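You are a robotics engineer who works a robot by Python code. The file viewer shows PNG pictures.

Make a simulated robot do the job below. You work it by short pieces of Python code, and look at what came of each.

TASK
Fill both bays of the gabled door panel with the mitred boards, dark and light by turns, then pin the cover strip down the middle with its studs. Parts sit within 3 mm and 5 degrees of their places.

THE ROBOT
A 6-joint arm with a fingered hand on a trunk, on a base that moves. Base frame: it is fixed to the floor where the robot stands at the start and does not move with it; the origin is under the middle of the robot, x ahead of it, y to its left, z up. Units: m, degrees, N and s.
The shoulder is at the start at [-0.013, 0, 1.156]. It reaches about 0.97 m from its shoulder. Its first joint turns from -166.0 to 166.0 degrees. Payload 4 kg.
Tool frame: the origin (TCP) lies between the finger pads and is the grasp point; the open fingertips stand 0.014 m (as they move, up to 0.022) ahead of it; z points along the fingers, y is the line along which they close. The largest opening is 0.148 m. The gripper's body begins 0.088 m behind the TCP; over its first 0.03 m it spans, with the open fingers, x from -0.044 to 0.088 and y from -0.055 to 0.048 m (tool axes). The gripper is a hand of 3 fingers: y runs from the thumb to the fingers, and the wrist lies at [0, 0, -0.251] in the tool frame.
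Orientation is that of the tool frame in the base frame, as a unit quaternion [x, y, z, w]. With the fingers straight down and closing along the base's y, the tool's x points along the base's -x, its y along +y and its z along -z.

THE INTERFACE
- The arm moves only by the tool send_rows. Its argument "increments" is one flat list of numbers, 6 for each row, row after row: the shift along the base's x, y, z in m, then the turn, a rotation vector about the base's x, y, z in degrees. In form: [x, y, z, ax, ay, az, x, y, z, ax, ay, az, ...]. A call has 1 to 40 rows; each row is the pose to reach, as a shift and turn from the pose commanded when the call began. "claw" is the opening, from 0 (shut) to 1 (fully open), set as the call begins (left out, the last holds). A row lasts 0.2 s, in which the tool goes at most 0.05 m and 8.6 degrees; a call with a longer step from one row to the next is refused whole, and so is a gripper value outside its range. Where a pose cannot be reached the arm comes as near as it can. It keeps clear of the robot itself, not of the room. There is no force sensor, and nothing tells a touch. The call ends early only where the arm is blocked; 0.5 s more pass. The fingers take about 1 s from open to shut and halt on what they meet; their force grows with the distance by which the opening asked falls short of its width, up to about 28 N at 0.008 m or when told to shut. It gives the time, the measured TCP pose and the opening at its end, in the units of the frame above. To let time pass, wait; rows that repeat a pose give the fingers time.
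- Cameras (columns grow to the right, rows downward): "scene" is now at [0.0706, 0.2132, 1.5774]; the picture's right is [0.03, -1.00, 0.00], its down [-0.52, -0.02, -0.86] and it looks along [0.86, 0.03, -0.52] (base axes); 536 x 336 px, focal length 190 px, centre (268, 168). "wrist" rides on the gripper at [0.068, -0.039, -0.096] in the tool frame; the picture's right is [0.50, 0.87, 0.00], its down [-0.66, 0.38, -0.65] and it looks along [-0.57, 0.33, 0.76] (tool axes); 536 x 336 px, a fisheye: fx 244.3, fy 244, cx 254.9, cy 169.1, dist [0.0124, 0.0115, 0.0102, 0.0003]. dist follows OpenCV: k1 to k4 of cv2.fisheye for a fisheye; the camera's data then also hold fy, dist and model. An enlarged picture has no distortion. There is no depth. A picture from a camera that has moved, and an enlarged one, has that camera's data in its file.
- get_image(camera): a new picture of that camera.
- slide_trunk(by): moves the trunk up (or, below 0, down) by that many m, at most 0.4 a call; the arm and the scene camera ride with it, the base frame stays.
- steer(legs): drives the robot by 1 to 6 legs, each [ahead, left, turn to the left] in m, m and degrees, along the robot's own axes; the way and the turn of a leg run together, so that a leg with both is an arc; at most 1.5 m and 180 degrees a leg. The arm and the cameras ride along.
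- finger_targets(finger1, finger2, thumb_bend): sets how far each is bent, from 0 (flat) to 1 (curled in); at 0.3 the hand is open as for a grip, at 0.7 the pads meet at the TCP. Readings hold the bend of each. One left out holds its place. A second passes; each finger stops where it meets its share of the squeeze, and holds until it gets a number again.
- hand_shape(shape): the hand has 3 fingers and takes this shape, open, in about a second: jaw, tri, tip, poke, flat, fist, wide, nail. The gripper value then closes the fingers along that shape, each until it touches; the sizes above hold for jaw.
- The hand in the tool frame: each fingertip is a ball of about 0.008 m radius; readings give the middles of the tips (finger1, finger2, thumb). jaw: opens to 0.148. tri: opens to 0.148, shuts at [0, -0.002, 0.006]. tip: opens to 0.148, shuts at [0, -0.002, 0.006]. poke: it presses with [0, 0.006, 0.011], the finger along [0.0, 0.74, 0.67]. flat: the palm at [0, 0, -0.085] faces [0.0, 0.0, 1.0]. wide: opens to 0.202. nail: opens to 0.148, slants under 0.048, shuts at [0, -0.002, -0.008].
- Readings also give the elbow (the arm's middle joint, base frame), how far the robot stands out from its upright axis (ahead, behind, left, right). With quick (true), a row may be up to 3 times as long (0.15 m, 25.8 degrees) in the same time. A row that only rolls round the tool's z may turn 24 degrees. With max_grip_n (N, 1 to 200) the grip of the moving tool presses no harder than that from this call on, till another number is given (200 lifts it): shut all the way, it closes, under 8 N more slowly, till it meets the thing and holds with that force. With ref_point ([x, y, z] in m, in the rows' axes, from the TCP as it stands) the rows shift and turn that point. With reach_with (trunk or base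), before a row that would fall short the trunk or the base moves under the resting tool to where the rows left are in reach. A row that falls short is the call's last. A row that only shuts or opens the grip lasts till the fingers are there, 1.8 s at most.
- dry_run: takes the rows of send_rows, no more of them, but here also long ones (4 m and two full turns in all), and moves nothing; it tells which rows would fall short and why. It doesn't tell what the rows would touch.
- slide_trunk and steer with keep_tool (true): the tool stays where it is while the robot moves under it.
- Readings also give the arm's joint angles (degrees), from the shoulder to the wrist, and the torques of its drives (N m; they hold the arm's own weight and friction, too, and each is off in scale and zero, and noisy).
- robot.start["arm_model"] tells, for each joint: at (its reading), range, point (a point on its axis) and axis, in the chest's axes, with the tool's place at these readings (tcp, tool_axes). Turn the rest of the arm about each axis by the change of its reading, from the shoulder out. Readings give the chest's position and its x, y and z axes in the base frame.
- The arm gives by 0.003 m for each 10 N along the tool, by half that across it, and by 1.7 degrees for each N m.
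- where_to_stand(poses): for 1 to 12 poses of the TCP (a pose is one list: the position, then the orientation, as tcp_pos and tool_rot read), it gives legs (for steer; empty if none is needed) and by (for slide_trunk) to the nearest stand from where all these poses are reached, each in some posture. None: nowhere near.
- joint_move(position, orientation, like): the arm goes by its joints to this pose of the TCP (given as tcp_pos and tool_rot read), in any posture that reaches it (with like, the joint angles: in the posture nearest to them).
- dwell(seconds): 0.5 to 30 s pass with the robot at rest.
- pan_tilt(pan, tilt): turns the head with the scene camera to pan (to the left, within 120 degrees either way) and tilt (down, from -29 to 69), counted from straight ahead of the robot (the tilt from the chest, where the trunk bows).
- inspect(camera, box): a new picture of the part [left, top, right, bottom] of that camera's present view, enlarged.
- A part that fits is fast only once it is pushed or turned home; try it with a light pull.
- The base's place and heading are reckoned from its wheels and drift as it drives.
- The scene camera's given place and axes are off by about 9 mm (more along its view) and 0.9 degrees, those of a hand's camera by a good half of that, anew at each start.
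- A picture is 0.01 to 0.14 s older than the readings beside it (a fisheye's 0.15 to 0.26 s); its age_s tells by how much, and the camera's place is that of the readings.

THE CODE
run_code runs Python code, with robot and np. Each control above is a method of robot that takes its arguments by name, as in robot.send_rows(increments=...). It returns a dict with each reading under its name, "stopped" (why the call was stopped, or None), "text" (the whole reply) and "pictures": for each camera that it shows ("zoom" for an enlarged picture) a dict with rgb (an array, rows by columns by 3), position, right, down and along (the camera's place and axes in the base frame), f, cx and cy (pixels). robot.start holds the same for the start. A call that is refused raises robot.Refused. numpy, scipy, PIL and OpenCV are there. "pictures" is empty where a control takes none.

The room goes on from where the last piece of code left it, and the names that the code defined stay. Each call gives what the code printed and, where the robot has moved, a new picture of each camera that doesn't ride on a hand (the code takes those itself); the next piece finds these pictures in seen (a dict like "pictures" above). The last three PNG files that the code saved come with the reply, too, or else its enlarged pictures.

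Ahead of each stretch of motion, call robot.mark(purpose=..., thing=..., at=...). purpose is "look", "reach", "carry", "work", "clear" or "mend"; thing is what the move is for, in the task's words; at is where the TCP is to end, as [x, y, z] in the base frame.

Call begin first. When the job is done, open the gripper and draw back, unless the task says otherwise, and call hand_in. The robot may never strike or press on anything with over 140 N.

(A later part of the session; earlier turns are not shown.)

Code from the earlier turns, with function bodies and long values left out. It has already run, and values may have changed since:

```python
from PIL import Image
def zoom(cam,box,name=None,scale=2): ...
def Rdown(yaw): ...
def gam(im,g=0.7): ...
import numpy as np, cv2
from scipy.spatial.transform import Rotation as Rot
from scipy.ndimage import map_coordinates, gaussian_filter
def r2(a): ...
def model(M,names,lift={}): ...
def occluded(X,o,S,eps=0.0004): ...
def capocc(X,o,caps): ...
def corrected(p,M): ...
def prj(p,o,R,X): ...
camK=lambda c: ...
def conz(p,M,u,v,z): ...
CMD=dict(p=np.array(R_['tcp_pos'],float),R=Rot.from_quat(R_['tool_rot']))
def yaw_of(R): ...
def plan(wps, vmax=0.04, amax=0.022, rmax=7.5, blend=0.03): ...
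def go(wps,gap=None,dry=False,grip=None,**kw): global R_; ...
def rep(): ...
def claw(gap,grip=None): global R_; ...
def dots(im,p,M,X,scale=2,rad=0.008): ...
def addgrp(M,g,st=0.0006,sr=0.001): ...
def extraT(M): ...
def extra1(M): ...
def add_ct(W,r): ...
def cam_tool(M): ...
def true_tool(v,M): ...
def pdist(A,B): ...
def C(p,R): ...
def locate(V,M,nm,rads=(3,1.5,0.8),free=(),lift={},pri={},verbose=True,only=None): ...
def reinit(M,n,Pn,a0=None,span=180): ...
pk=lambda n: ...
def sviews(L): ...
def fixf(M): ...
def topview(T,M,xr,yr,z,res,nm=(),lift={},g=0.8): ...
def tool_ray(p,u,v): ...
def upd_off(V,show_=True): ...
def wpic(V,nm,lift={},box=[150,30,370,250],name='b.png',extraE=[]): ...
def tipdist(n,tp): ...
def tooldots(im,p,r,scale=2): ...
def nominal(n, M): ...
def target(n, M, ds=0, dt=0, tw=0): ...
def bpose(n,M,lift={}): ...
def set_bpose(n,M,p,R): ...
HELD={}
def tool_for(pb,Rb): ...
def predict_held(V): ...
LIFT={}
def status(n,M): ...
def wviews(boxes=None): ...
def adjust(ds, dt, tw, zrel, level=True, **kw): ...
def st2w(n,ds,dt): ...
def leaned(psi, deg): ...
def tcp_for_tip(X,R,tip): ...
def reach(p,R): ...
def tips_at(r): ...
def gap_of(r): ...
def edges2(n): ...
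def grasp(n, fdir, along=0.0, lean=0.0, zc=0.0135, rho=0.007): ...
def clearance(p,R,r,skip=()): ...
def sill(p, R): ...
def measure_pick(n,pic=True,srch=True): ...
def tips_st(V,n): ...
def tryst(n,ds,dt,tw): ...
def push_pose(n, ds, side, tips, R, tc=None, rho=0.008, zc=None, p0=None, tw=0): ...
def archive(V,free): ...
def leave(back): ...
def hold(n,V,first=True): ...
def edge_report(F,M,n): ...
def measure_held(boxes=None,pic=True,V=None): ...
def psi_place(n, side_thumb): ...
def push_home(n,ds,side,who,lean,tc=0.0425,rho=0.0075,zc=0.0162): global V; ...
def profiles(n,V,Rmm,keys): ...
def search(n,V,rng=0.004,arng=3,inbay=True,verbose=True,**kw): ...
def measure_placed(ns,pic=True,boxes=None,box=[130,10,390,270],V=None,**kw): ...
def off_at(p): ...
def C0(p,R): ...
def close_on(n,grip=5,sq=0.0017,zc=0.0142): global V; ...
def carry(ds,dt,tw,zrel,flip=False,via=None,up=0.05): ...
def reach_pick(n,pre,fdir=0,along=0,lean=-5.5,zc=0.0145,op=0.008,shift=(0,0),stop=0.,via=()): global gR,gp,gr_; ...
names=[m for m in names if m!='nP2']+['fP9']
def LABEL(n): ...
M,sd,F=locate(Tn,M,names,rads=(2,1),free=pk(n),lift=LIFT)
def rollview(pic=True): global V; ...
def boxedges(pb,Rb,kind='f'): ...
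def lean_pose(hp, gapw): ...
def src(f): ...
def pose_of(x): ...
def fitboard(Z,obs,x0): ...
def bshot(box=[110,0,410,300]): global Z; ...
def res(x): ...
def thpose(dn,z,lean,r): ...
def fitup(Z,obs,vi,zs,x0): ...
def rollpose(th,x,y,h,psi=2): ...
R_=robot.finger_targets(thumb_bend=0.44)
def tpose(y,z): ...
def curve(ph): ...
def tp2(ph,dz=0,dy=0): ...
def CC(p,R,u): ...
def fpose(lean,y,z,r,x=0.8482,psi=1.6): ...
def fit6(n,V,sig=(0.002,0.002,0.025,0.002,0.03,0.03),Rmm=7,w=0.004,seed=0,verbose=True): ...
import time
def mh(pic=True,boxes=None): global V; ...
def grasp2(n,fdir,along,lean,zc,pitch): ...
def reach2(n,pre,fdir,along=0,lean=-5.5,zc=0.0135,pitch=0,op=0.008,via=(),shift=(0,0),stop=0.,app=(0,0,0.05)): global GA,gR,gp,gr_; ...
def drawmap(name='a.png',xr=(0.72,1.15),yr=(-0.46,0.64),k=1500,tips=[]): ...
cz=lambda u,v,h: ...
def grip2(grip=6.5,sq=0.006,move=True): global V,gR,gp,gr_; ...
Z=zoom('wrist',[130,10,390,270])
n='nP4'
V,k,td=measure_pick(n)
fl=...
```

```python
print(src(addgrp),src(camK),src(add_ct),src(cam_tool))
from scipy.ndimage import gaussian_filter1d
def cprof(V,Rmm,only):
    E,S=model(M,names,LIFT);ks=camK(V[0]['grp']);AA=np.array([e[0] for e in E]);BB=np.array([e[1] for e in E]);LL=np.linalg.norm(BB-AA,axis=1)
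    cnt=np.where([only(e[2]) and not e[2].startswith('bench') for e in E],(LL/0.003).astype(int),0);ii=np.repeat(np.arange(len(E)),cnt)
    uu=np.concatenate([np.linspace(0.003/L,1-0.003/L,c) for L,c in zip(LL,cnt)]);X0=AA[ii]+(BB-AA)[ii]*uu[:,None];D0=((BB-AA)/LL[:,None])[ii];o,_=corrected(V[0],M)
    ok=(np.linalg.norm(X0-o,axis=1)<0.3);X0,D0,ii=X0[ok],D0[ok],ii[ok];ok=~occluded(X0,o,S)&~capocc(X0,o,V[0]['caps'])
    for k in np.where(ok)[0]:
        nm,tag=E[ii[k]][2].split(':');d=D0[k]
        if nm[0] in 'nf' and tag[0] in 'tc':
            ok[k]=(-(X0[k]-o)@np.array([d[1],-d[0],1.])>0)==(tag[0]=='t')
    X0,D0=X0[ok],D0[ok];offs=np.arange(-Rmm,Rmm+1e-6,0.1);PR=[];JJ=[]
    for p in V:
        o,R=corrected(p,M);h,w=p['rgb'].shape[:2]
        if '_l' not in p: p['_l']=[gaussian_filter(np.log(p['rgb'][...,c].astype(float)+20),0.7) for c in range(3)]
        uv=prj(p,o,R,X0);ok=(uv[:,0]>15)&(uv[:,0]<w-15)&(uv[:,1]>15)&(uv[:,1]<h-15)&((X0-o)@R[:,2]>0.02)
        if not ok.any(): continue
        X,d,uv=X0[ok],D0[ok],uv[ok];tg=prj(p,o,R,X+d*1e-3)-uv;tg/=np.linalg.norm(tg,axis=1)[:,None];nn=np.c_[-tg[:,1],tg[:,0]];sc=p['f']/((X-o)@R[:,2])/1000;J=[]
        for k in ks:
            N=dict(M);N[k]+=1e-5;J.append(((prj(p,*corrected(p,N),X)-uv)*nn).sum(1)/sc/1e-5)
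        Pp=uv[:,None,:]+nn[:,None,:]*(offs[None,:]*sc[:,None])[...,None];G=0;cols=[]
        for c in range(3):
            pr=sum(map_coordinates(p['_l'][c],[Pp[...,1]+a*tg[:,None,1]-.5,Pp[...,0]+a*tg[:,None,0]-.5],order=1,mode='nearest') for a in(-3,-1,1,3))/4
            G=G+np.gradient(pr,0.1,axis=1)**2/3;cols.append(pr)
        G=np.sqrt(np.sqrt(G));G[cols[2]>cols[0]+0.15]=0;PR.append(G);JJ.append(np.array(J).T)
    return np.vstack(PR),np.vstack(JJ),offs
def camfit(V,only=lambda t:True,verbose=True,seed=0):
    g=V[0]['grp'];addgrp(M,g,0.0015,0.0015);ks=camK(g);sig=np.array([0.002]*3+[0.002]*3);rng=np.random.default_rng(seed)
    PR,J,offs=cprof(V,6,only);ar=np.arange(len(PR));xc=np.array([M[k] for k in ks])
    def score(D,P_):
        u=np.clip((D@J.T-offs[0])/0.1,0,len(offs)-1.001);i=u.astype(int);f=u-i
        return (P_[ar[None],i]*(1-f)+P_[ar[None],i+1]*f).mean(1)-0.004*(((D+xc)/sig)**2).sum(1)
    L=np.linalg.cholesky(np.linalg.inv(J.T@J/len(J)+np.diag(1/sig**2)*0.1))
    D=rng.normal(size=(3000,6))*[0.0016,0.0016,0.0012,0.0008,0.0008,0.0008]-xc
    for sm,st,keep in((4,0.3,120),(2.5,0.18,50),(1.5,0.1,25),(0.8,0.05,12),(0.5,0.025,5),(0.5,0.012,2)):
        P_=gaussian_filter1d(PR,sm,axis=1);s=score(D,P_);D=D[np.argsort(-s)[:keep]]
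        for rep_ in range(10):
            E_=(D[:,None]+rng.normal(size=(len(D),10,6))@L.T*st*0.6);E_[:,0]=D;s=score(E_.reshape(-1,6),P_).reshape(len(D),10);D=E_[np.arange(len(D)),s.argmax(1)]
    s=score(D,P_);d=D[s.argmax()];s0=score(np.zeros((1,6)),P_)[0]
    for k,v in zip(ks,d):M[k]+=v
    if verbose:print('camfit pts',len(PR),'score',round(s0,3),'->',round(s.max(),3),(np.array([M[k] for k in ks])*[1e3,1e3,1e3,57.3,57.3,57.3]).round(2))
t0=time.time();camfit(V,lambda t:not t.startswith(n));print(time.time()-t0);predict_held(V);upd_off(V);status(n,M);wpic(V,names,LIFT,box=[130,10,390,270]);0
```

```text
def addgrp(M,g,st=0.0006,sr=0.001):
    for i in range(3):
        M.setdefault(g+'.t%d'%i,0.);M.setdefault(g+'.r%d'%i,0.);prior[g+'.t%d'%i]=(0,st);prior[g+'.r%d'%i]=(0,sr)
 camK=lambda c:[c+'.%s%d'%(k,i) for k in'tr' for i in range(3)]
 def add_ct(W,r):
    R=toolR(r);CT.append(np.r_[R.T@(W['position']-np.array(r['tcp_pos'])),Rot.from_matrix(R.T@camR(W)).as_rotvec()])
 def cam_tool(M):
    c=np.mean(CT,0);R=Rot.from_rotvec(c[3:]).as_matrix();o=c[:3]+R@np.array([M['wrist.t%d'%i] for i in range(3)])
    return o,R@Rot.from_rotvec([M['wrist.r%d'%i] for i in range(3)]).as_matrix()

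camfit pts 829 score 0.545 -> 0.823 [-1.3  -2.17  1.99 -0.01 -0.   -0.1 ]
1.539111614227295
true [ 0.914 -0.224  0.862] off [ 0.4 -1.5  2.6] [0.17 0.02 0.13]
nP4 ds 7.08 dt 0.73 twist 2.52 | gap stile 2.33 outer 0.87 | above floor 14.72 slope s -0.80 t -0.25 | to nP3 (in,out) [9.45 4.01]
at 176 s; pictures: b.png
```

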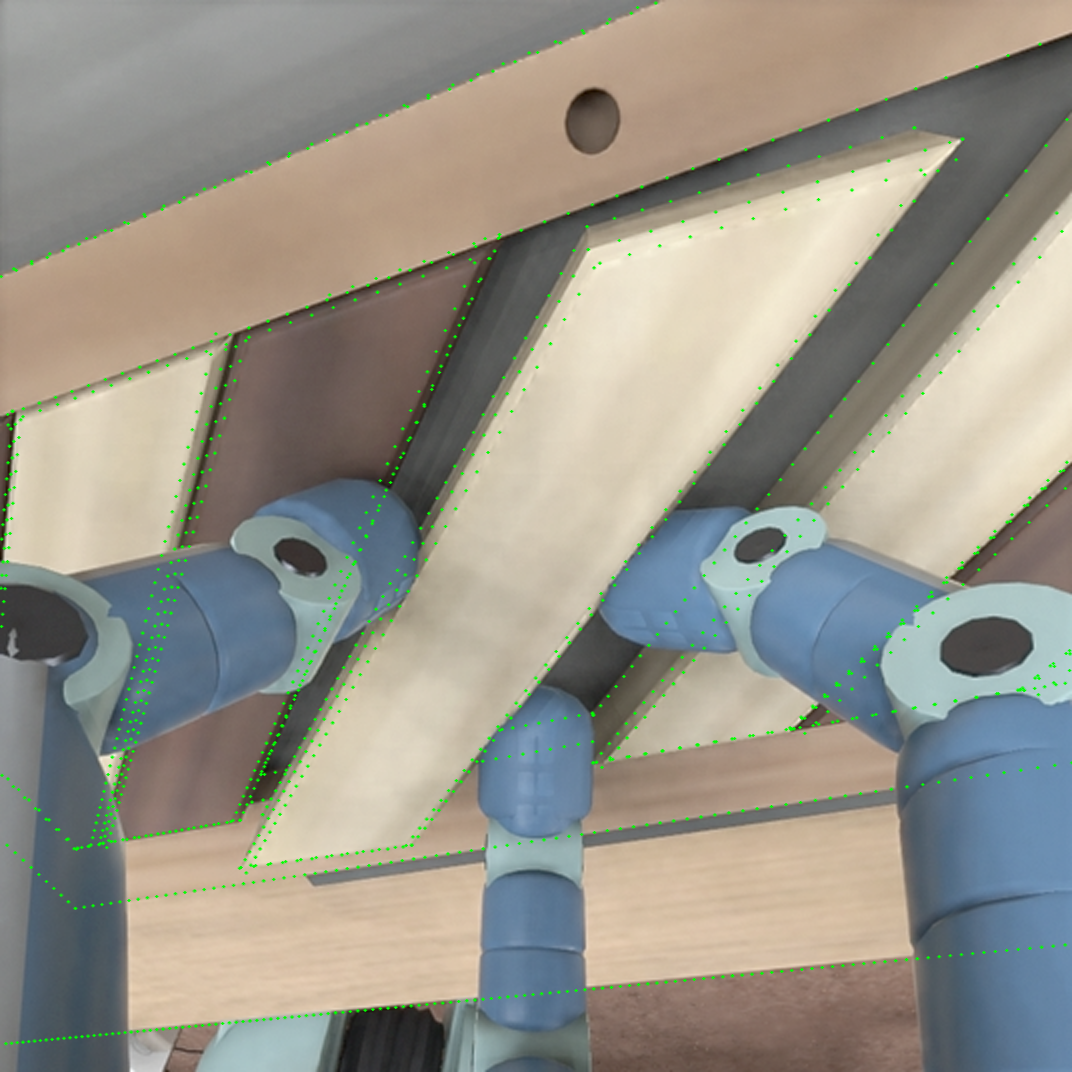

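```python
def mh(pic=True,boxes=None):
    global V
    n=HELD['n'];V=wviews(boxes);add_ct(V[0],R_);addgrp(M,V[0]['grp'],0.0008,0.0012);predict_held(V)
    camfit(V,lambda t:not t.startswith(n));predict_held(V)
    fit6(n,V,sig=(0.002,0.002,0.025,0.001,0.025,0.025),w=0.008)
    upd_off(V);hold(n,V,False);st=status(n,M);tips_st(V,n)
    if pic: wpic(V,names,LIFT,box=[130,10,390,270])
    return st
def measure_placed(ns,pic=True,boxes=None,box=[130,10,390,270],V=None,**kw):
    if V is None: V=wviews(boxes);add_ct(V[0],R_)
    for n in ns: LIFT[n]='bay';M[n+'.z']=0;M[n+'.gx']=0;M[n+'.gy']=0
    camfit(V,lambda t:t.split(':')[0] not in ns)
    for n in ns: search(n,V,**kw)
    for n in ns: status(n,M)
    upd_off(V)
    if pic: wpic(V,names,LIFT,box=box)
    return V
adjust(0.0070,-0.0005,2.6,0.0140,level=False)
claw(gap_of(0.034))
V=measure_placed([n],rng=0.005);tips_st(V,n)
```

```text
move [ 1.22  0.1  -0.72] [ 0.    0.   -0.08]
t 176.4 tcp [0.9144, -0.2217, 0.8601] err [-0.4  0.7  1.4] [ 0.19 -0.14  0.32] gap 0.035 tips [[0.0157, 0.0136, 0.0042], [-0.0176, 0.0132, 0.0039], [-0.0005, -0.0258, 0.006]]
t 177.7 tcp [0.9143, -0.2212, 0.8599] err [-0.5  1.2  1.2] [ 0.09 -0.1   0.27] gap 0.0529 tips [[0.0297, 0.0168, 0.0056], [-0.029, 0.0166, 0.0061], [-0.0004, -0.0353, 0.0062]]
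camfit pts 833 score 0.526 -> 0.78 [ 0.3  -2.25 -0.52  0.02  0.01  0.  ]
search nP4 score 0.62 bg 0.15 [ 0.  -2.5 -2.4]
nP4 ds 9.88 dt 0.78 twist 4.92 | gap stile 3.67 outer 2.12 | above floor -0.00 slope s 0.00 t -0.00 | to nP3 (in,out) [13.72  2.71]
true [ 0.9159 -0.224   0.8596] off [ 1.2 -1.6  1. ] [0.19 0.07 0.24]
tips s [162.2 118.5 105.1] t [42.9 82.  24.4] over floor [21.9 22.5 26.2]
at 178 s; pictures: scene, b.png
```

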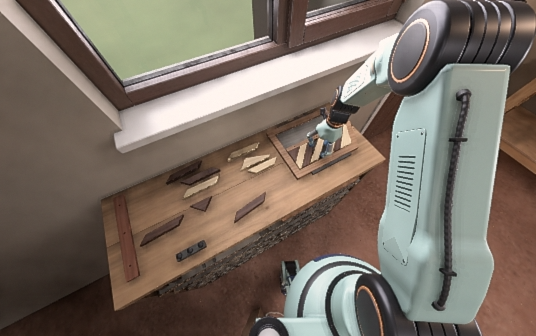

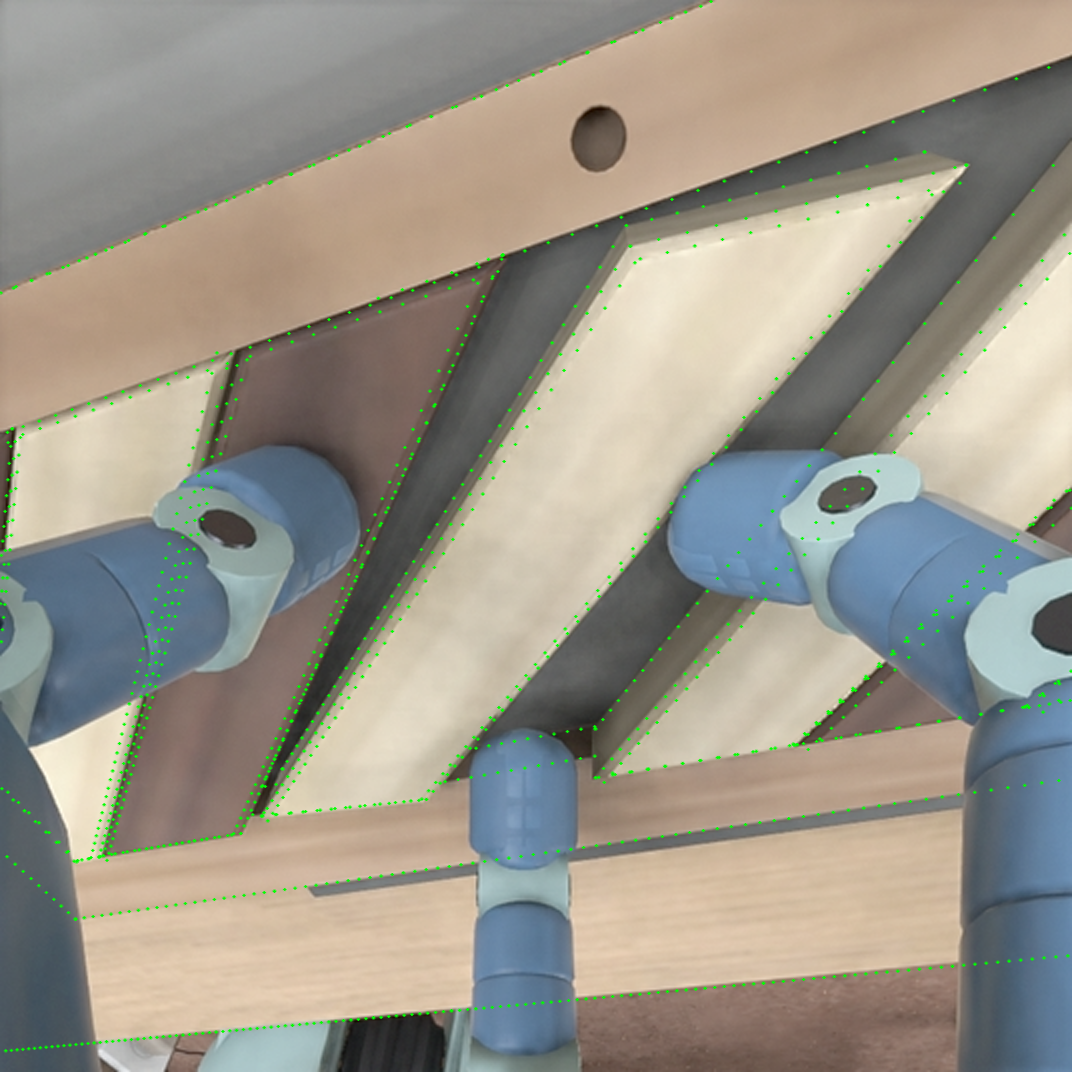

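```python
def push_home(n,ds,side,who,lean,tc=0.0425,rho=0.0078,zc=0.0162,back=0.003,hop=0.0035):
    global V
    pt,Rt=true_tool(V[0],M);ft=np.array(R_['fingertips']);tips=ft[:2] if who=='fingers' else ft[2:]
    Rp=leaned(psi_place(n,-side if who=='fingers' else side),-lean if who=='fingers' else lean)
    s0,t0_,w0=status(n,M);pe=push_pose(n,ds,side,tips,Rp,tc=tc,rho=rho,zc=zc,p0=pt)
    Rs=Rot.from_euler('z',w0*(1 if n[0]=='f' else -1),degrees=True)*Rp
    ps=push_pose(n,s0+t0_,side,tips,Rs,tc=tc,rho=rho+back,zc=zc,p0=pt,tw=w0)
    T=pe+Rp.apply(ft);print('end tips over floor',((T[:,2]-M['z0']-M['fl'])*1e3).round(1),'sill',sill(ps,Rs),sill(pe,Rp))
    robot.mark(purpose="work",thing=LABEL(n)+', slid home',at=list(map(float,pe)))
    from scipy.spatial.transform import Slerp
    Rm=Slerp([0,1],Rot.concatenate([Rt,Rs]))(0.5)
    go([C((pt+ps)/2+[0,0,hop],Rm),C(ps,Rs),C(pe,Rp)],vmax=0.005,amax=0.003,blend=0.003,rmax=5)
    c,a=target(n,M,ds)
    if n[1]=='P' and abs((M[n+'.a']-a+np.pi)%(2*np.pi)-np.pi)>2:a+=np.pi
    M[n+'.x'],M[n+'.y']=c;M[n+'.a']=a
    V=measure_placed([n],rng=0.003,arng=2.4);tips_st(V,n);archive(V,pk(n));pt,Rt=true_tool(V[0],M);print('tips to side',tipdist(n,pt+Rt.apply(R_['fingertips'])))
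push_home(n,-0.0020,+1,'fingers',14,tc=0.0535,back=0.0015,zc=0.0167)
```

```text
nP4 ds 9.88 dt 0.78 twist 4.92 | gap stile 3.67 outer 2.12 | above floor -0.00 slope s 0.00 t -0.00 | to nP3 (in,out) [13.72  2.71]
end tips over floor [16.9 16.5 28.9] sill [0.198, 0.203] [0.196, 0.201]
t 180.0 tcp [0.9214, -0.2184, 0.8577] err [-0.6  0.5  2.1] [-0.15  0.09 -0.18] gap 0.0523 tips [[0.0297, 0.0168, 0.0056], [-0.029, 0.0166, 0.0061], [-0.0002, -0.0337, 0.0057]]
camfit pts 818 score 0.309 -> 0.791 [-0.91 -2.65  0.48 -0.02 -0.05  0.04]
search nP4 score 0.67 bg 0.14 [ 0.3 -1.5 -0.9]
nP4 ds -0.39 dt -0.37 twist 0.75 | gap stile 0.32 outer 1.06 | above floor -0.00 slope s 0.00 t -0.00 | to nP3 (in,out) [1.74 0.42]
true [ 0.923  -0.2219  0.8568] off [ 1.  -3.   1.2] [-0.13  0.16 -0.09]
tips s [159.1 117.1 103.3] t [33.3 74.3 19.4] over floor [17.3 16.7 29.1]
tips to side [ 7.9  8.  13.8]
at 180 s; pictures: scene, b.png
```

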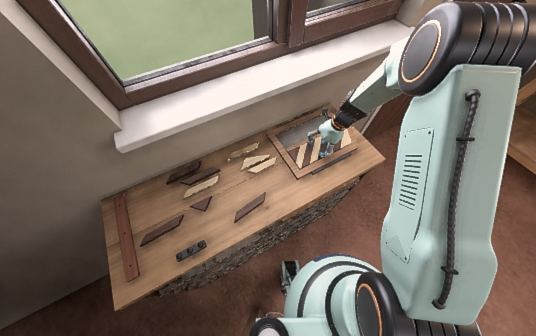

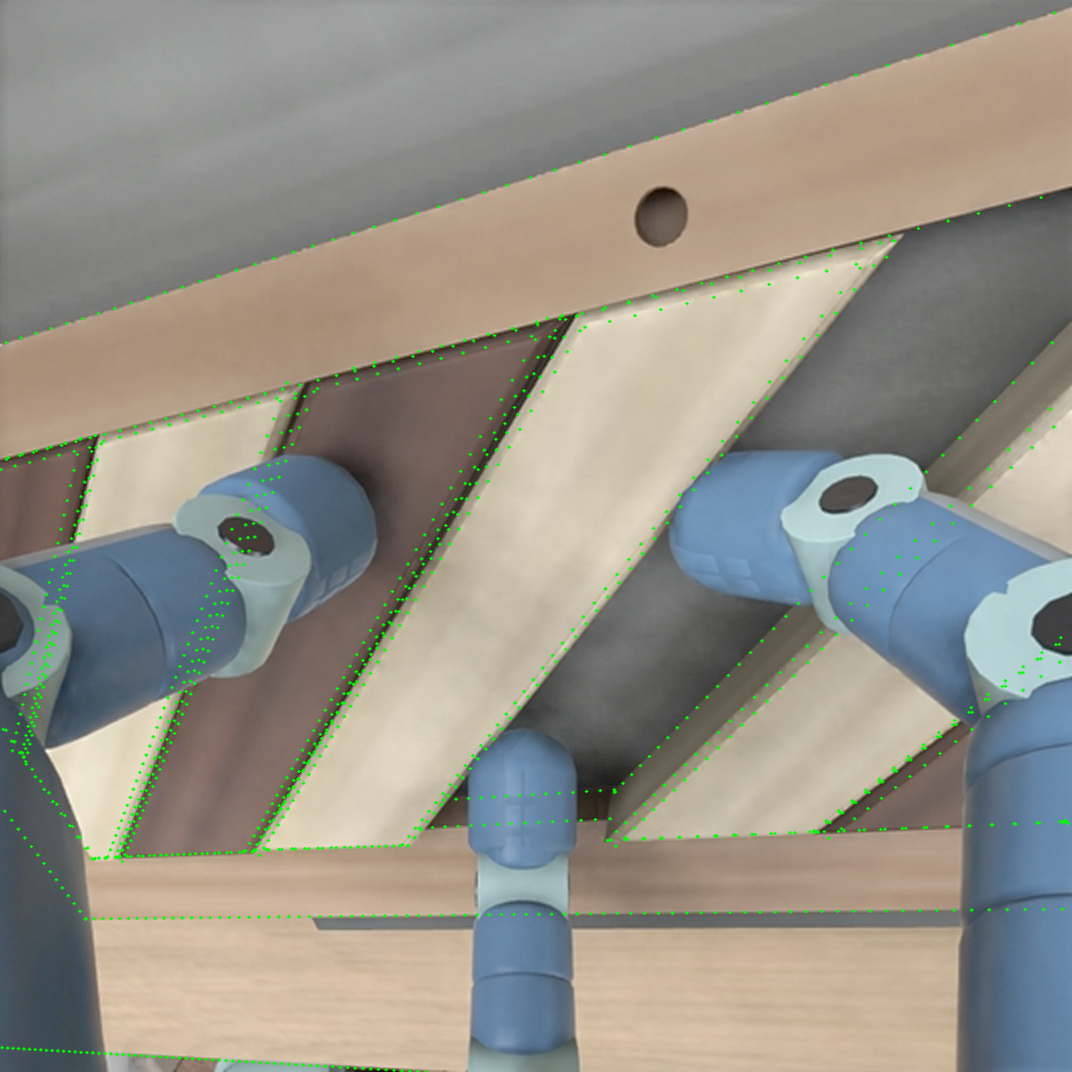

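```python
def push_more(n,ds,side,who,rho=0.0079,extra_tw=0):
    global V
    pt,Rt=true_tool(V[0],M);ft=np.array(R_['fingertips']);tips=ft[:2] if who=='fingers' else ft[2:];s0,t0_,w0=status(n,M)
    Rp=Rot.from_euler('z',-(w0+extra_tw)*(1 if n[0]=='f' else -1),degrees=True)*Rt if who=='fingers' else Rt
    p0=pt+Rt.apply(tips.mean(0))-Rp.apply(tips.mean(0));pe=push_pose(n,ds,side,tips,Rp,rho=rho,p0=p0);print(((pe-pt)*1e3).round(2))
    go([C(pe,Rp)],vmax=0.003,amax=0.003)
    V=measure_placed([n],rng=0.003,arng=1.8);pt,Rt=true_tool(V[0],M);print('tips to side',tipdist(n,pt+Rt.apply(R_['fingertips'])))
push_more(n,-0.0022,+1,'fingers')
```

```text
nP4 ds -0.39 dt -0.37 twist 0.75 | gap stile 0.32 outer 1.06 | above floor -0.00 slope s 0.00 t -0.00 | to nP3 (in,out) [1.74 0.42]
[0.73 1.03 0.  ]
t 180.8 tcp [0.9233, -0.2174, 0.8563] err [0.5 0.5 0.7] [-0.07  0.1  -0.15] gap 0.0524 tips [[0.0291, 0.0176, 0.0056], [-0.0301, 0.018, 0.0054], [-0.0002, -0.0337, 0.0057]]
camfit pts 783 score 0.402 -> 0.841 [ 1.72 -1.94  0.98  0.08 -0.   -0.02]
search nP4 score 0.54 bg 0.14 [0.3 0.3 0.6]
nP4 ds -0.69 dt -0.68 twist 0.15 | gap stile -0.28 outer 1.07 | above floor -0.00 slope s 0.00 t -0.00 | to nP3 (in,out) [0.76 0.83]
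true [ 0.9236 -0.2206  0.8569] off [ 0.9 -2.7  1.3] [-0.03  0.14 -0.1 ]
tips to side [ 7.8  8.8 14.6]
at 181 s; pictures: scene, b.png
```

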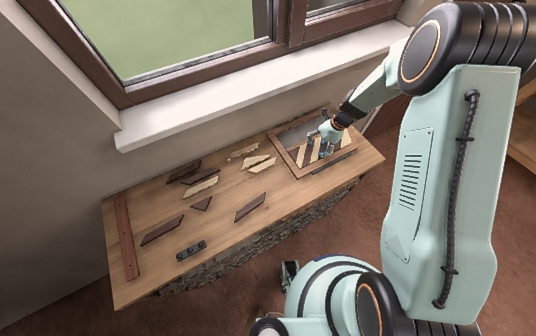

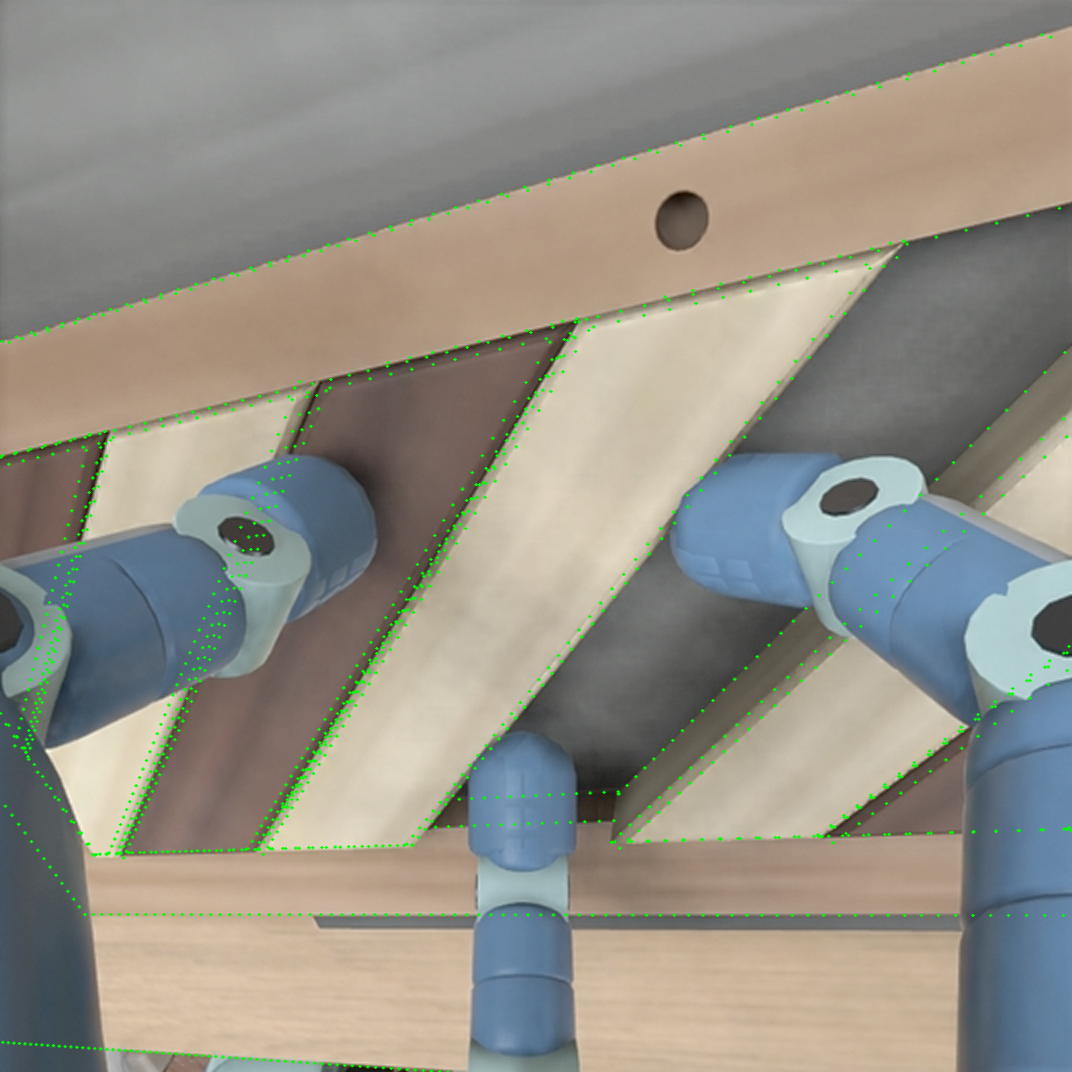

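```python
def go_spin(wps,psi1,R1=None,gap=None,n=26,k0=4,k1=4,blend=0.022):
    # position along wps; the hand is set upright in the first k0 rows, then rolls to psi1 (unwrapped), then takes R1 in the last k1 rows
    global R_
    Pp,_=plan([(w[0],CMD['R']) for w in wps],vmax=0.002,amax=1,blend=blend);Pp=np.vstack([CMD['p'],Pp]);s=np.r_[0,np.cumsum(np.linalg.norm(np.diff(Pp,axis=0),axis=1))]
    def prof(m,e):
        v=np.minimum(np.minimum(np.arange(1,m+1),np.arange(m,0,-1)),e).astype(float);return np.cumsum(v)/v.sum()
    u=prof(n,3.5)*s[-1];Q=np.array([np.interp(u,s,Pp[:,k]) for k in range(3)]).T
    psi0=yaw_of(CMD['R']);az=np.degrees(np.arctan2(CMD['p'][1]-0.029,CMD['p'][0]-0.452));psi0+=360*np.round((-R_['joint angles'][6]-91+az-psi0)/360)
    from scipy.spatial.transform import Slerp
    R1=R1 or Rdown(psi1);a=Slerp([0,1],Rot.concatenate([CMD['R'],Rdown(psi0)]));b=Slerp([0,1],Rot.concatenate([Rdown(psi1),R1]));m=n-k0-k1
    Rr=Rot.concatenate([a(x) for x in prof(k0,2)]+[Rdown(psi0+(psi1-psi0)*x) for x in prof(m,2.5)]+[b(min(x,1)) for x in prof(k1,2)])
    rv=np.degrees((Rr*CMD['R'].inv()).as_rotvec());inc=[float(x) for x in np.c_[Q-CMD['p'],rv].ravel()]
    print('psi',round(psi0,1),'->',psi1,'max step',np.linalg.norm(np.diff(Q,axis=0),axis=1).max().round(3),np.degrees((Rr[1:]*Rr[:-1].inv()).magnitude()).max().round(1))
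    d=robot.dry_run(increments=inc)
    if not d['text'].startswith('every'): raise RuntimeError(d['text'])
    kw=dict(increments=inc)
    if gap is not None:kw['claw']=float(gap/0.148)
    R_=robot.send_rows(**kw)
    if R_['stopped']:
        print('STOPPED',R_['text']);CMD['p']=np.array(R_['tcp_pos']);CMD['R']=Rot.from_quat(R_['tool_rot']);raise RuntimeError('stopped')
    CMD['p']=Q[-1].copy();CMD['R']=Rr[-1];rep()
def measure_pick(n,pic=True,box=[130,10,390,270]):
    V=wviews();add_ct(V[0],R_);camfit(V,lambda t:not t.startswith(n));old=np.array([M[k] for k in pk(n)])
    search(n,V,rng=0.004,arng=3,inbay=False)
    print(n,'moved',((np.array([M[k] for k in pk(n)])-old)*[1e3,1e3,57.3]).round(2))
    pt,Rt=upd_off(V);tp=pt+Rt.apply(R_['fingertips']);print('tip heights',((tp[:,2]-M['z0'])*1e3).round(1),'to side',tipdist(n,tp))
    if pic:wpic(V,names,LIFT,box=box)
    return V,0,tipdist(n,tp)
n='fT0';psi=np.degrees(M[n+'.a'])+135;gR=Rdown(psi);gr_=0.0253;gp=np.array([M[n+'.x'],M[n+'.y'],M['z0']+0.0135+0.0058])
print(psi,R_['joint angles'],clearance(gp,gR,0.0345),reach(*C0(gp,gR)))
robot.mark(purpose="reach",thing=LABEL(n),at=list(map(float,gp)))
go_spin(leave(st2w('nP4',1,1)/2**.5)+[(np.array([0.92,0.05,0.905]),None),C0(gp+[0,0,0.055],gR),C0(gp+[0,0,0.001],gR)],psi,gap=gap_of(0.0345),n=30,k0=4,k1=4)
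V,k,td=measure_pick(n)
```

```text
90.7258161465976 [6.9, 43.2, 0.0, 100.1, 27.5, 31.8, 76.0] ([('fT0', [15.5, 15.5, 16.7])], array([13.5, 13.5, 13.5])) would fall short: row 1, 2 (row 1: joint 6 at its end (1 is at the shoulder); short by 0.059 m and 9.0 degrees; another posture of the arm reaches the last pose; with reach_with the robot looks for a place from which the rows are in reach)
psi -223.4 -> 90.7258161465976 max step 0.022 15.4
Traceback (most recent call last):
  File "code144", line 32, in <module>
    go_spin(leave(st2w('nP4',1,1)/2**.5)+[(np.array([0.92,0.05,0.905]),None),C0(gp+[0,0,0.055],gR),C0(gp+[0,0,0.001],gR)],psi,gap=gap_of(0.0345),n=30,k0=4,k1=4)
    ~~~~~~~^^^^^^^^^^^^^^^^^^^^^^^^^^^^^^^^^^^^^^^^^^^^^^^^^^^^^^^^^^^^^^^^^^^^^^^^^^^^^^^^^^^^^^^^^^^^^^^^^^^^^^^^^^^^^^^^^^^^^^^^^^^^^^^^^^^^^^^^^^^^^^^^^^^^^
  File "code144", line 15, in go_spin
    if not d['text'].startswith('every'): raise RuntimeError(d['text'])
                                          ^^^^^^^^^^^^^^^^^^^^^^^^^^^^^
RuntimeError: would fall short: row 17, 18, 19, 20, 21, 22, 23, 24, 25, 26, 27, 28, 29, 30 (row 17: joint 6 at its end (1 is at the shoulder); short by 0.009 m and 127.0 degrees; another posture of the arm reaches the last pose; with reach_with the robot looks for a place from which the rows are in reach)
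fingertips at the last pose, as now bent (base frame): [[0.895, 0.273, 0.834], [0.894, 0.332, 0.835], [0.946, 0.302, 0.835]]
at 181 s; pictures: scene
```

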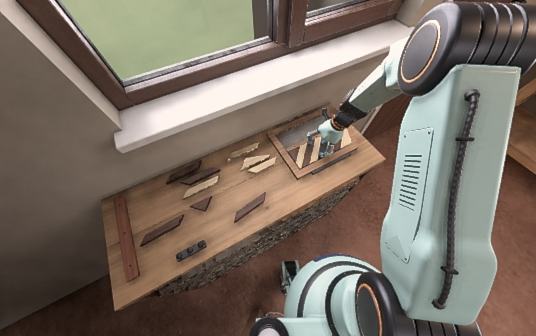

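```python
s_=src(go_spin).replace("inc=[float(x) for x in np.c_[Q-CMD['p'],rv].ravel()]","rv=unwrap_rv(rv);inc=[float(x) for x in np.c_[Q-CMD['p'],rv].ravel()]");GS=s_;exec(s_)
def unwrap_rv(rv):
    rv=rv.copy()
    for i in range(1,len(rv)):
        L=np.linalg.norm(rv[i])
        if L>1e-6:
            alt=rv[i]*(1-360/L)
            if np.linalg.norm(alt-rv[i-1])<np.linalg.norm(rv[i]-rv[i-1]): rv[i]=alt
    return rv
robot.mark(purpose="reach",thing=LABEL(n),at=list(map(float,gp)))
go_spin(leave(st2w('nP4',1,1)/2**.5)+[(np.array([0.92,0.05,0.905]),None),C0(gp+[0,0,0.055],gR),C0(gp+[0,0,0.001],gR)],psi,gap=gap_of(0.0345),n=28,k0=4,k1=4)
V,k,td=measure_pick(n)
```

```text
psi -223.4 -> 90.7258161465976 max step 0.024 17.1
Traceback (most recent call last):
  File "code145", line 11, in <module>
    go_spin(leave(st2w('nP4',1,1)/2**.5)+[(np.array([0.92,0.05,0.905]),None),C0(gp+[0,0,0.055],gR),C0(gp+[0,0,0.001],gR)],psi,gap=gap_of(0.0345),n=28,k0=4,k1=4)
    ~~~~~~~^^^^^^^^^^^^^^^^^^^^^^^^^^^^^^^^^^^^^^^^^^^^^^^^^^^^^^^^^^^^^^^^^^^^^^^^^^^^^^^^^^^^^^^^^^^^^^^^^^^^^^^^^^^^^^^^^^^^^^^^^^^^^^^^^^^^^^^^^^^^^^^^^^^^^
Refused: row 6 steps farther than a row can; nothing moved
at 181 s; pictures: scene
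```

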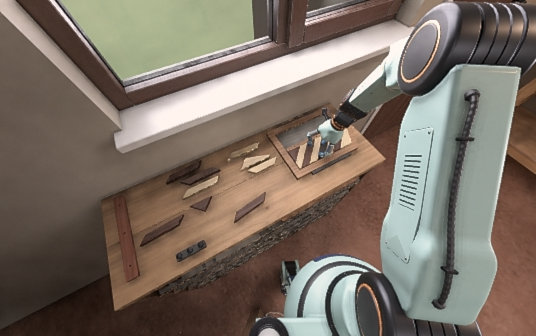

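```python
def rows_of(Pp,Rr): return [float(x) for x in np.c_[Pp-CMD['p'],unwrap_rv(np.degrees((Rr*CMD['R'].inv()).as_rotvec()))].ravel()]
lv=leave(st2w('nP4',1,1)/2**.5)
w=[lv[0],(lv[1][0]+[0,0,0.005],leaned(-215,-5)),(np.array([0.92,-0.05,0.905]),Rdown(-120)),(np.array([0.918,0.12,0.905]),Rdown(-25)),(C0(gp+[0,0,0.06],gR)[0],Rdown(72))]
print(len(plan(w,vmax=0.042,amax=0.025,blend=0.022,rmax=8.4)[0]))
robot.mark(purpose="reach",thing=LABEL(n),at=list(map(float,gp)))
go(w,gap=gap_of(0.0345),vmax=0.042,amax=0.025,blend=0.022,rmax=8.4)
go([C0(gp+[0,0,0.025],gR),C0(gp+[0,0,0.0005],gR)],vmax=0.02,amax=0.01,blend=0.008,rmax=8)
V,k,td=measure_pick(n)
```

```text
38
t 188.9 tcp [0.9131, 0.3028, 0.8991] err [0.5 1.7 0.7] [ 0.23 -0.12  0.34] gap 0.0524 tips [[0.0302, 0.0172, 0.0057], [-0.0302, 0.0177, 0.0059], [-0.0002, -0.0337, 0.0057]]
t 190.4 tcp [0.9124, 0.3035, 0.8383] err [-0.2  2.4 -0.6] [-0.08  0.24 -0.08] gap 0.0524 tips [[0.0302, 0.0172, 0.0057], [-0.0302, 0.0177, 0.0059], [-0.0002, -0.0337, 0.0057]]
camfit pts 327 score 0.34 -> 0.598 [ 0.85 -0.21  2.49 -0.05  0.   -0.08]
search fT0 score 0.63 bg 0.16 [0.  0.6 0. ]
fT0 moved [-0.1   0.42  0.23]
true [0.9142 0.3003 0.8412] off [ 1.6 -0.9  2.3] [-0.19  0.11 -0.01]
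tip heights [15.3 14.9 15.1] to side [18.1 14.3 15.5]
at 190 s; pictures: scene, b.png
```

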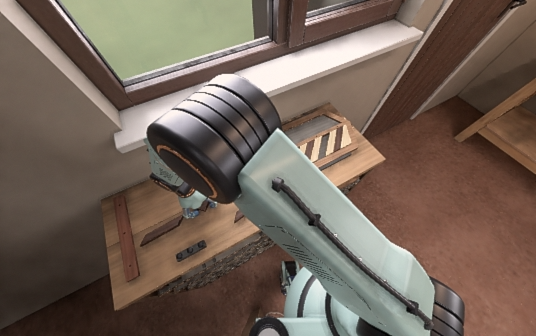

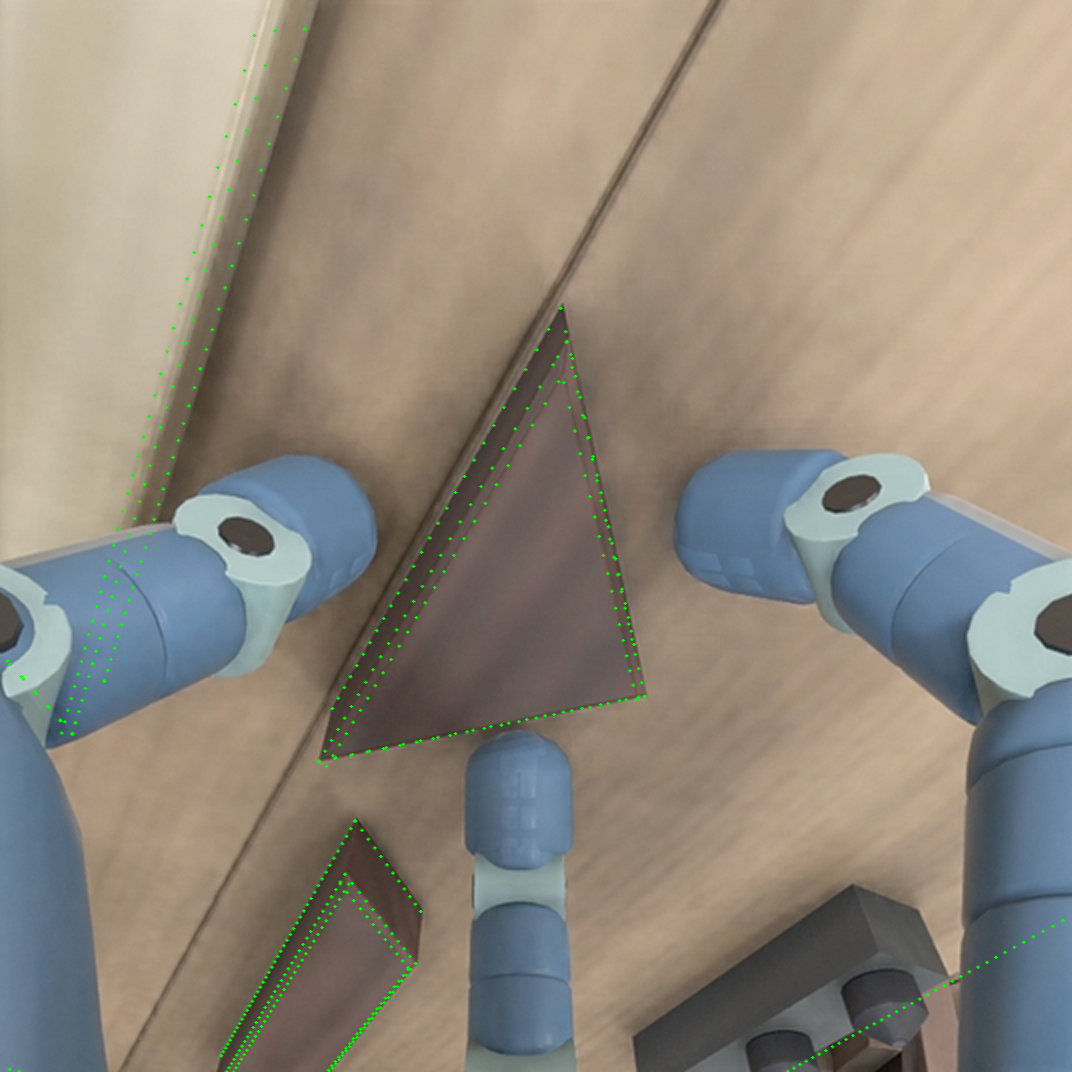

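```python
ZS3=zoom('wrist',[290,215,400,325]);ZS3['cam']='wrist';ZS3['grp']=V[0]['grp'];Image.fromarray(gam(ZS3['rgb'],0.5)).resize((1072,1072),Image.BICUBIC).save('z.png')
pt,Rt=true_tool(V[0],M);d=np.r_[M[n+'.x']-pt[0],M[n+'.y']-pt[1],-0.001];print(d)
go([(CMD['p']+d,CMD['R'])],gap=gap_of(gr_-0.005),grip=6,vmax=0.006,amax=0.012);claw(gap_of(gr_-0.005),grip=6)
def after_grip(n):
    global V
    V=wviews();add_ct(V[0],R_);camfit(V,lambda t:not t.startswith(n))
    for k in('.z','.gx','.gy'):M[n+k]=0
    fit6(n,V,sig=(0.002,0.002,0.04,0.001,0.015,0.015),w=0.008)
    pt,Rt=upd_off(V);tp=pt+Rt.apply(R_['fingertips']);td=tipdist(n,tp);print('tip heights',((tp[:,2]-M['z0'])*1e3).round(1),'to side',td,'z',round(M[n+'.z']*1e3,1))
    hold(n,V);wpic(V,names,LIFT,box=[130,10,390,270]);assert td.max()<9.5
after_grip(n)
```

```text
[ 0.00036268  0.00284747 -0.001     ]
t 191.3 tcp [0.9127, 0.3047, 0.8382] err [-0.3  0.7  0.3] [-0.08  0.08 -0.08] gap 0.033 tips [[0.0216, 0.0124, 0.0063], [-0.0209, 0.0114, 0.0061], [0.0, -0.0247, 0.0057]]
t 191.6 tcp [0.9127, 0.3047, 0.8382] err [-0.3  0.7  0.3] [-0.08  0.08 -0.08] gap 0.0341 tips [[0.0227, 0.0117, 0.0042], [-0.0209, 0.0114, 0.0061], [0.0, -0.0247, 0.0057]]
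camfit pts 305 score 0.316 -> 0.617 [ 0.43 -1.22 -0.25 -0.06 -0.05 -0.06]
fit6 fT0 pts 194 score 0.508 -> 0.713 [ 0.4   0.6  -0.3   0.7  -0.05 -0.66]
fit6 fT0 pts 195 score 0.734 -> 0.731 [-0.01  0.03 -0.02 -0.04 -0.01  0.08]
true [0.914  0.303  0.8388] off [ 1.  -0.9  0.8] [-0.16  0.07 -0.05]
tip heights [14.3 12.3 12.7] to side [7.7 5.2 5.9] z 0.7
in hand [-0.7 -1.  17.8] [  -0.29   -0.31 -135.04]
at 192 s; pictures: scene, z.png, b.png
```

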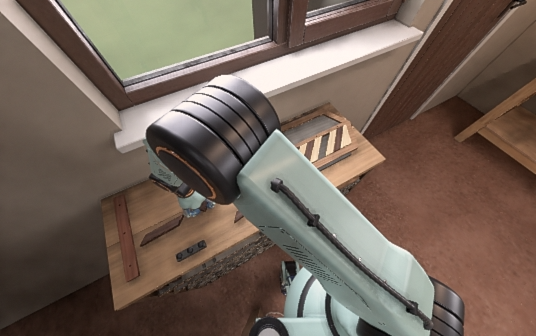

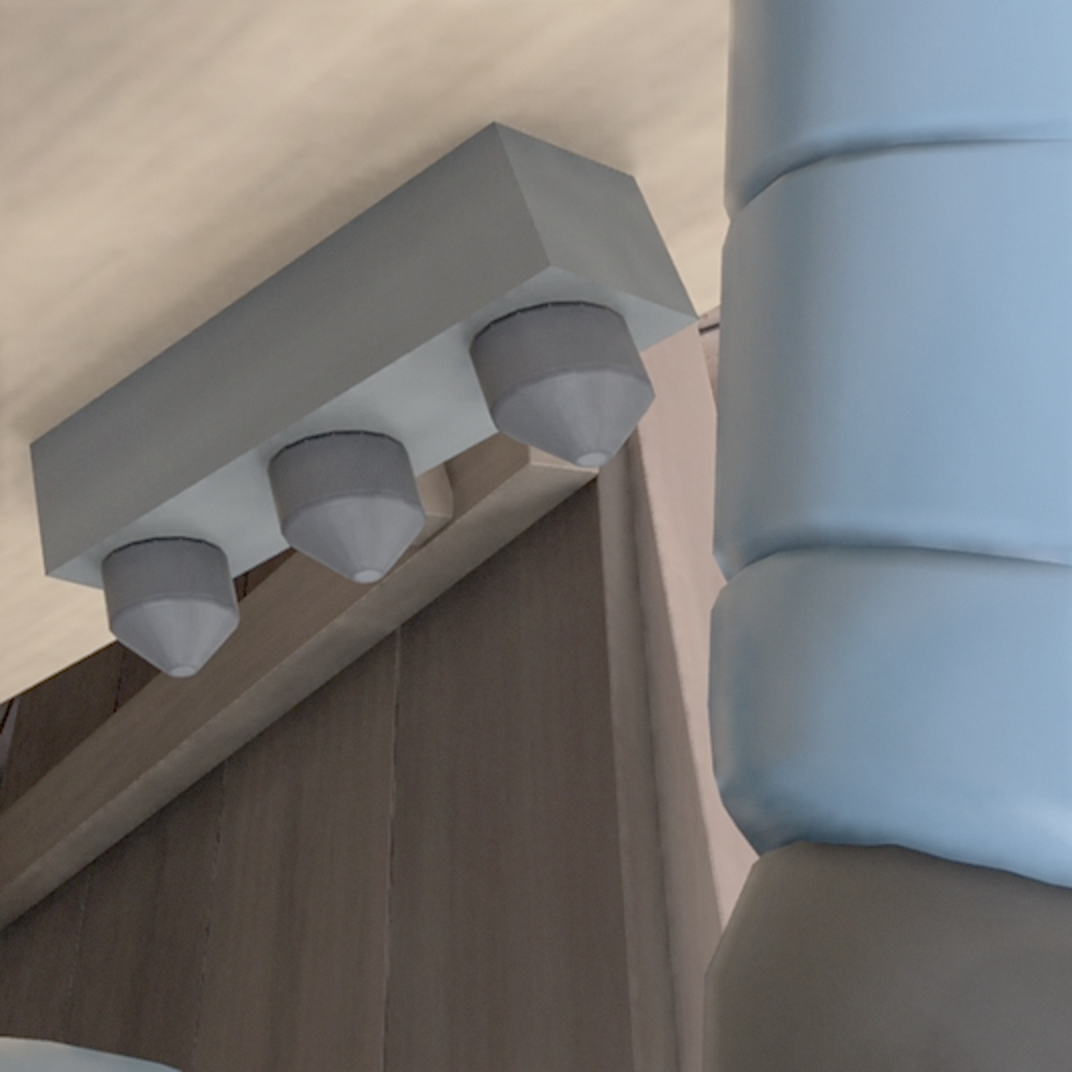

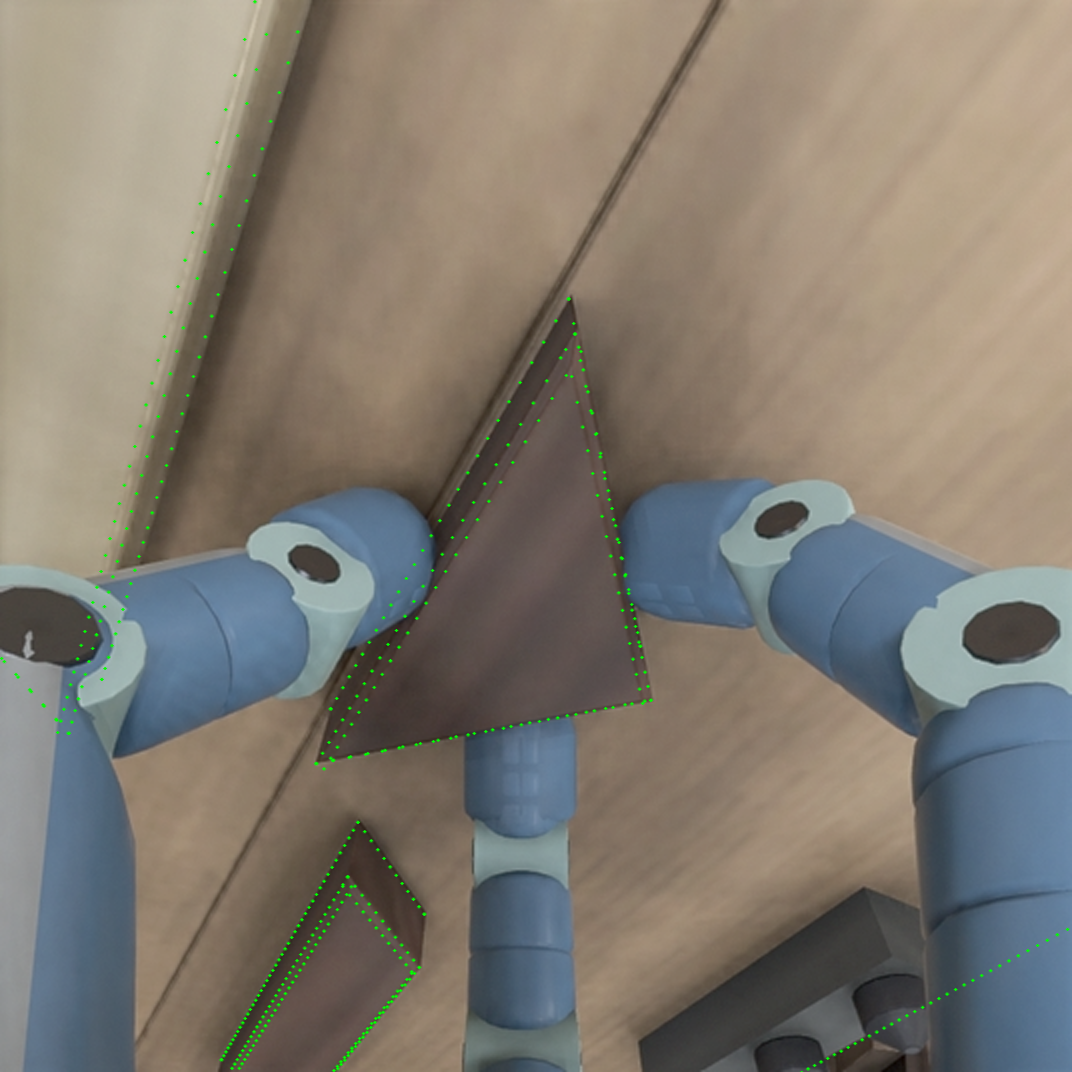

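```python
carry(0.005,0.005,0,0.018,up=0.045)
st=mh()
```

```text
to [ 1.0028 -0.1162  0.866 ] 46.0 sill [0.082, 0.082]
t 195.0 tcp [1.0009, -0.1166, 0.8647] err [-1.5  0.7 -0.1] [-0.13 -0.14 -0.15] gap 0.0341 tips [[0.021, 0.0122, 0.0049], [-0.0212, 0.011, 0.0063], [0.0, -0.0247, 0.0057]]
camfit pts 770 score 0.449 -> 0.701 [-0.21 -0.95  2.06  0.05 -0.01 -0.11]
fit6 fT0 pts 202 score 0.4 -> 0.711 [ 0.   -0.96 -1.11  0.78 -0.66  0.55]
fit6 fT0 pts 212 score 0.711 -> 0.709 [-0.    0.03  0.   -0.03 -0.01 -0.01]
true [ 1.001  -0.1185  0.8662] off [-1.5 -1.2  1.4] [-0.07 -0.13 -0.2 ]
in hand [-0.1 -1.6 17. ] [  -0.96    0.23 -136.15]
fT0 ds 8.17 dt 3.20 twist -1.30 | gap stile 2.55 outer 30.31 bottom 8.17 | above floor 18.95 slope s -0.49 t -0.53
tips s [31.5  2.6 42.8] t [-3.5 27.3 37.4] over floor [30.9 29.8 30.3]
at 195 s; pictures: scene, b.png
```

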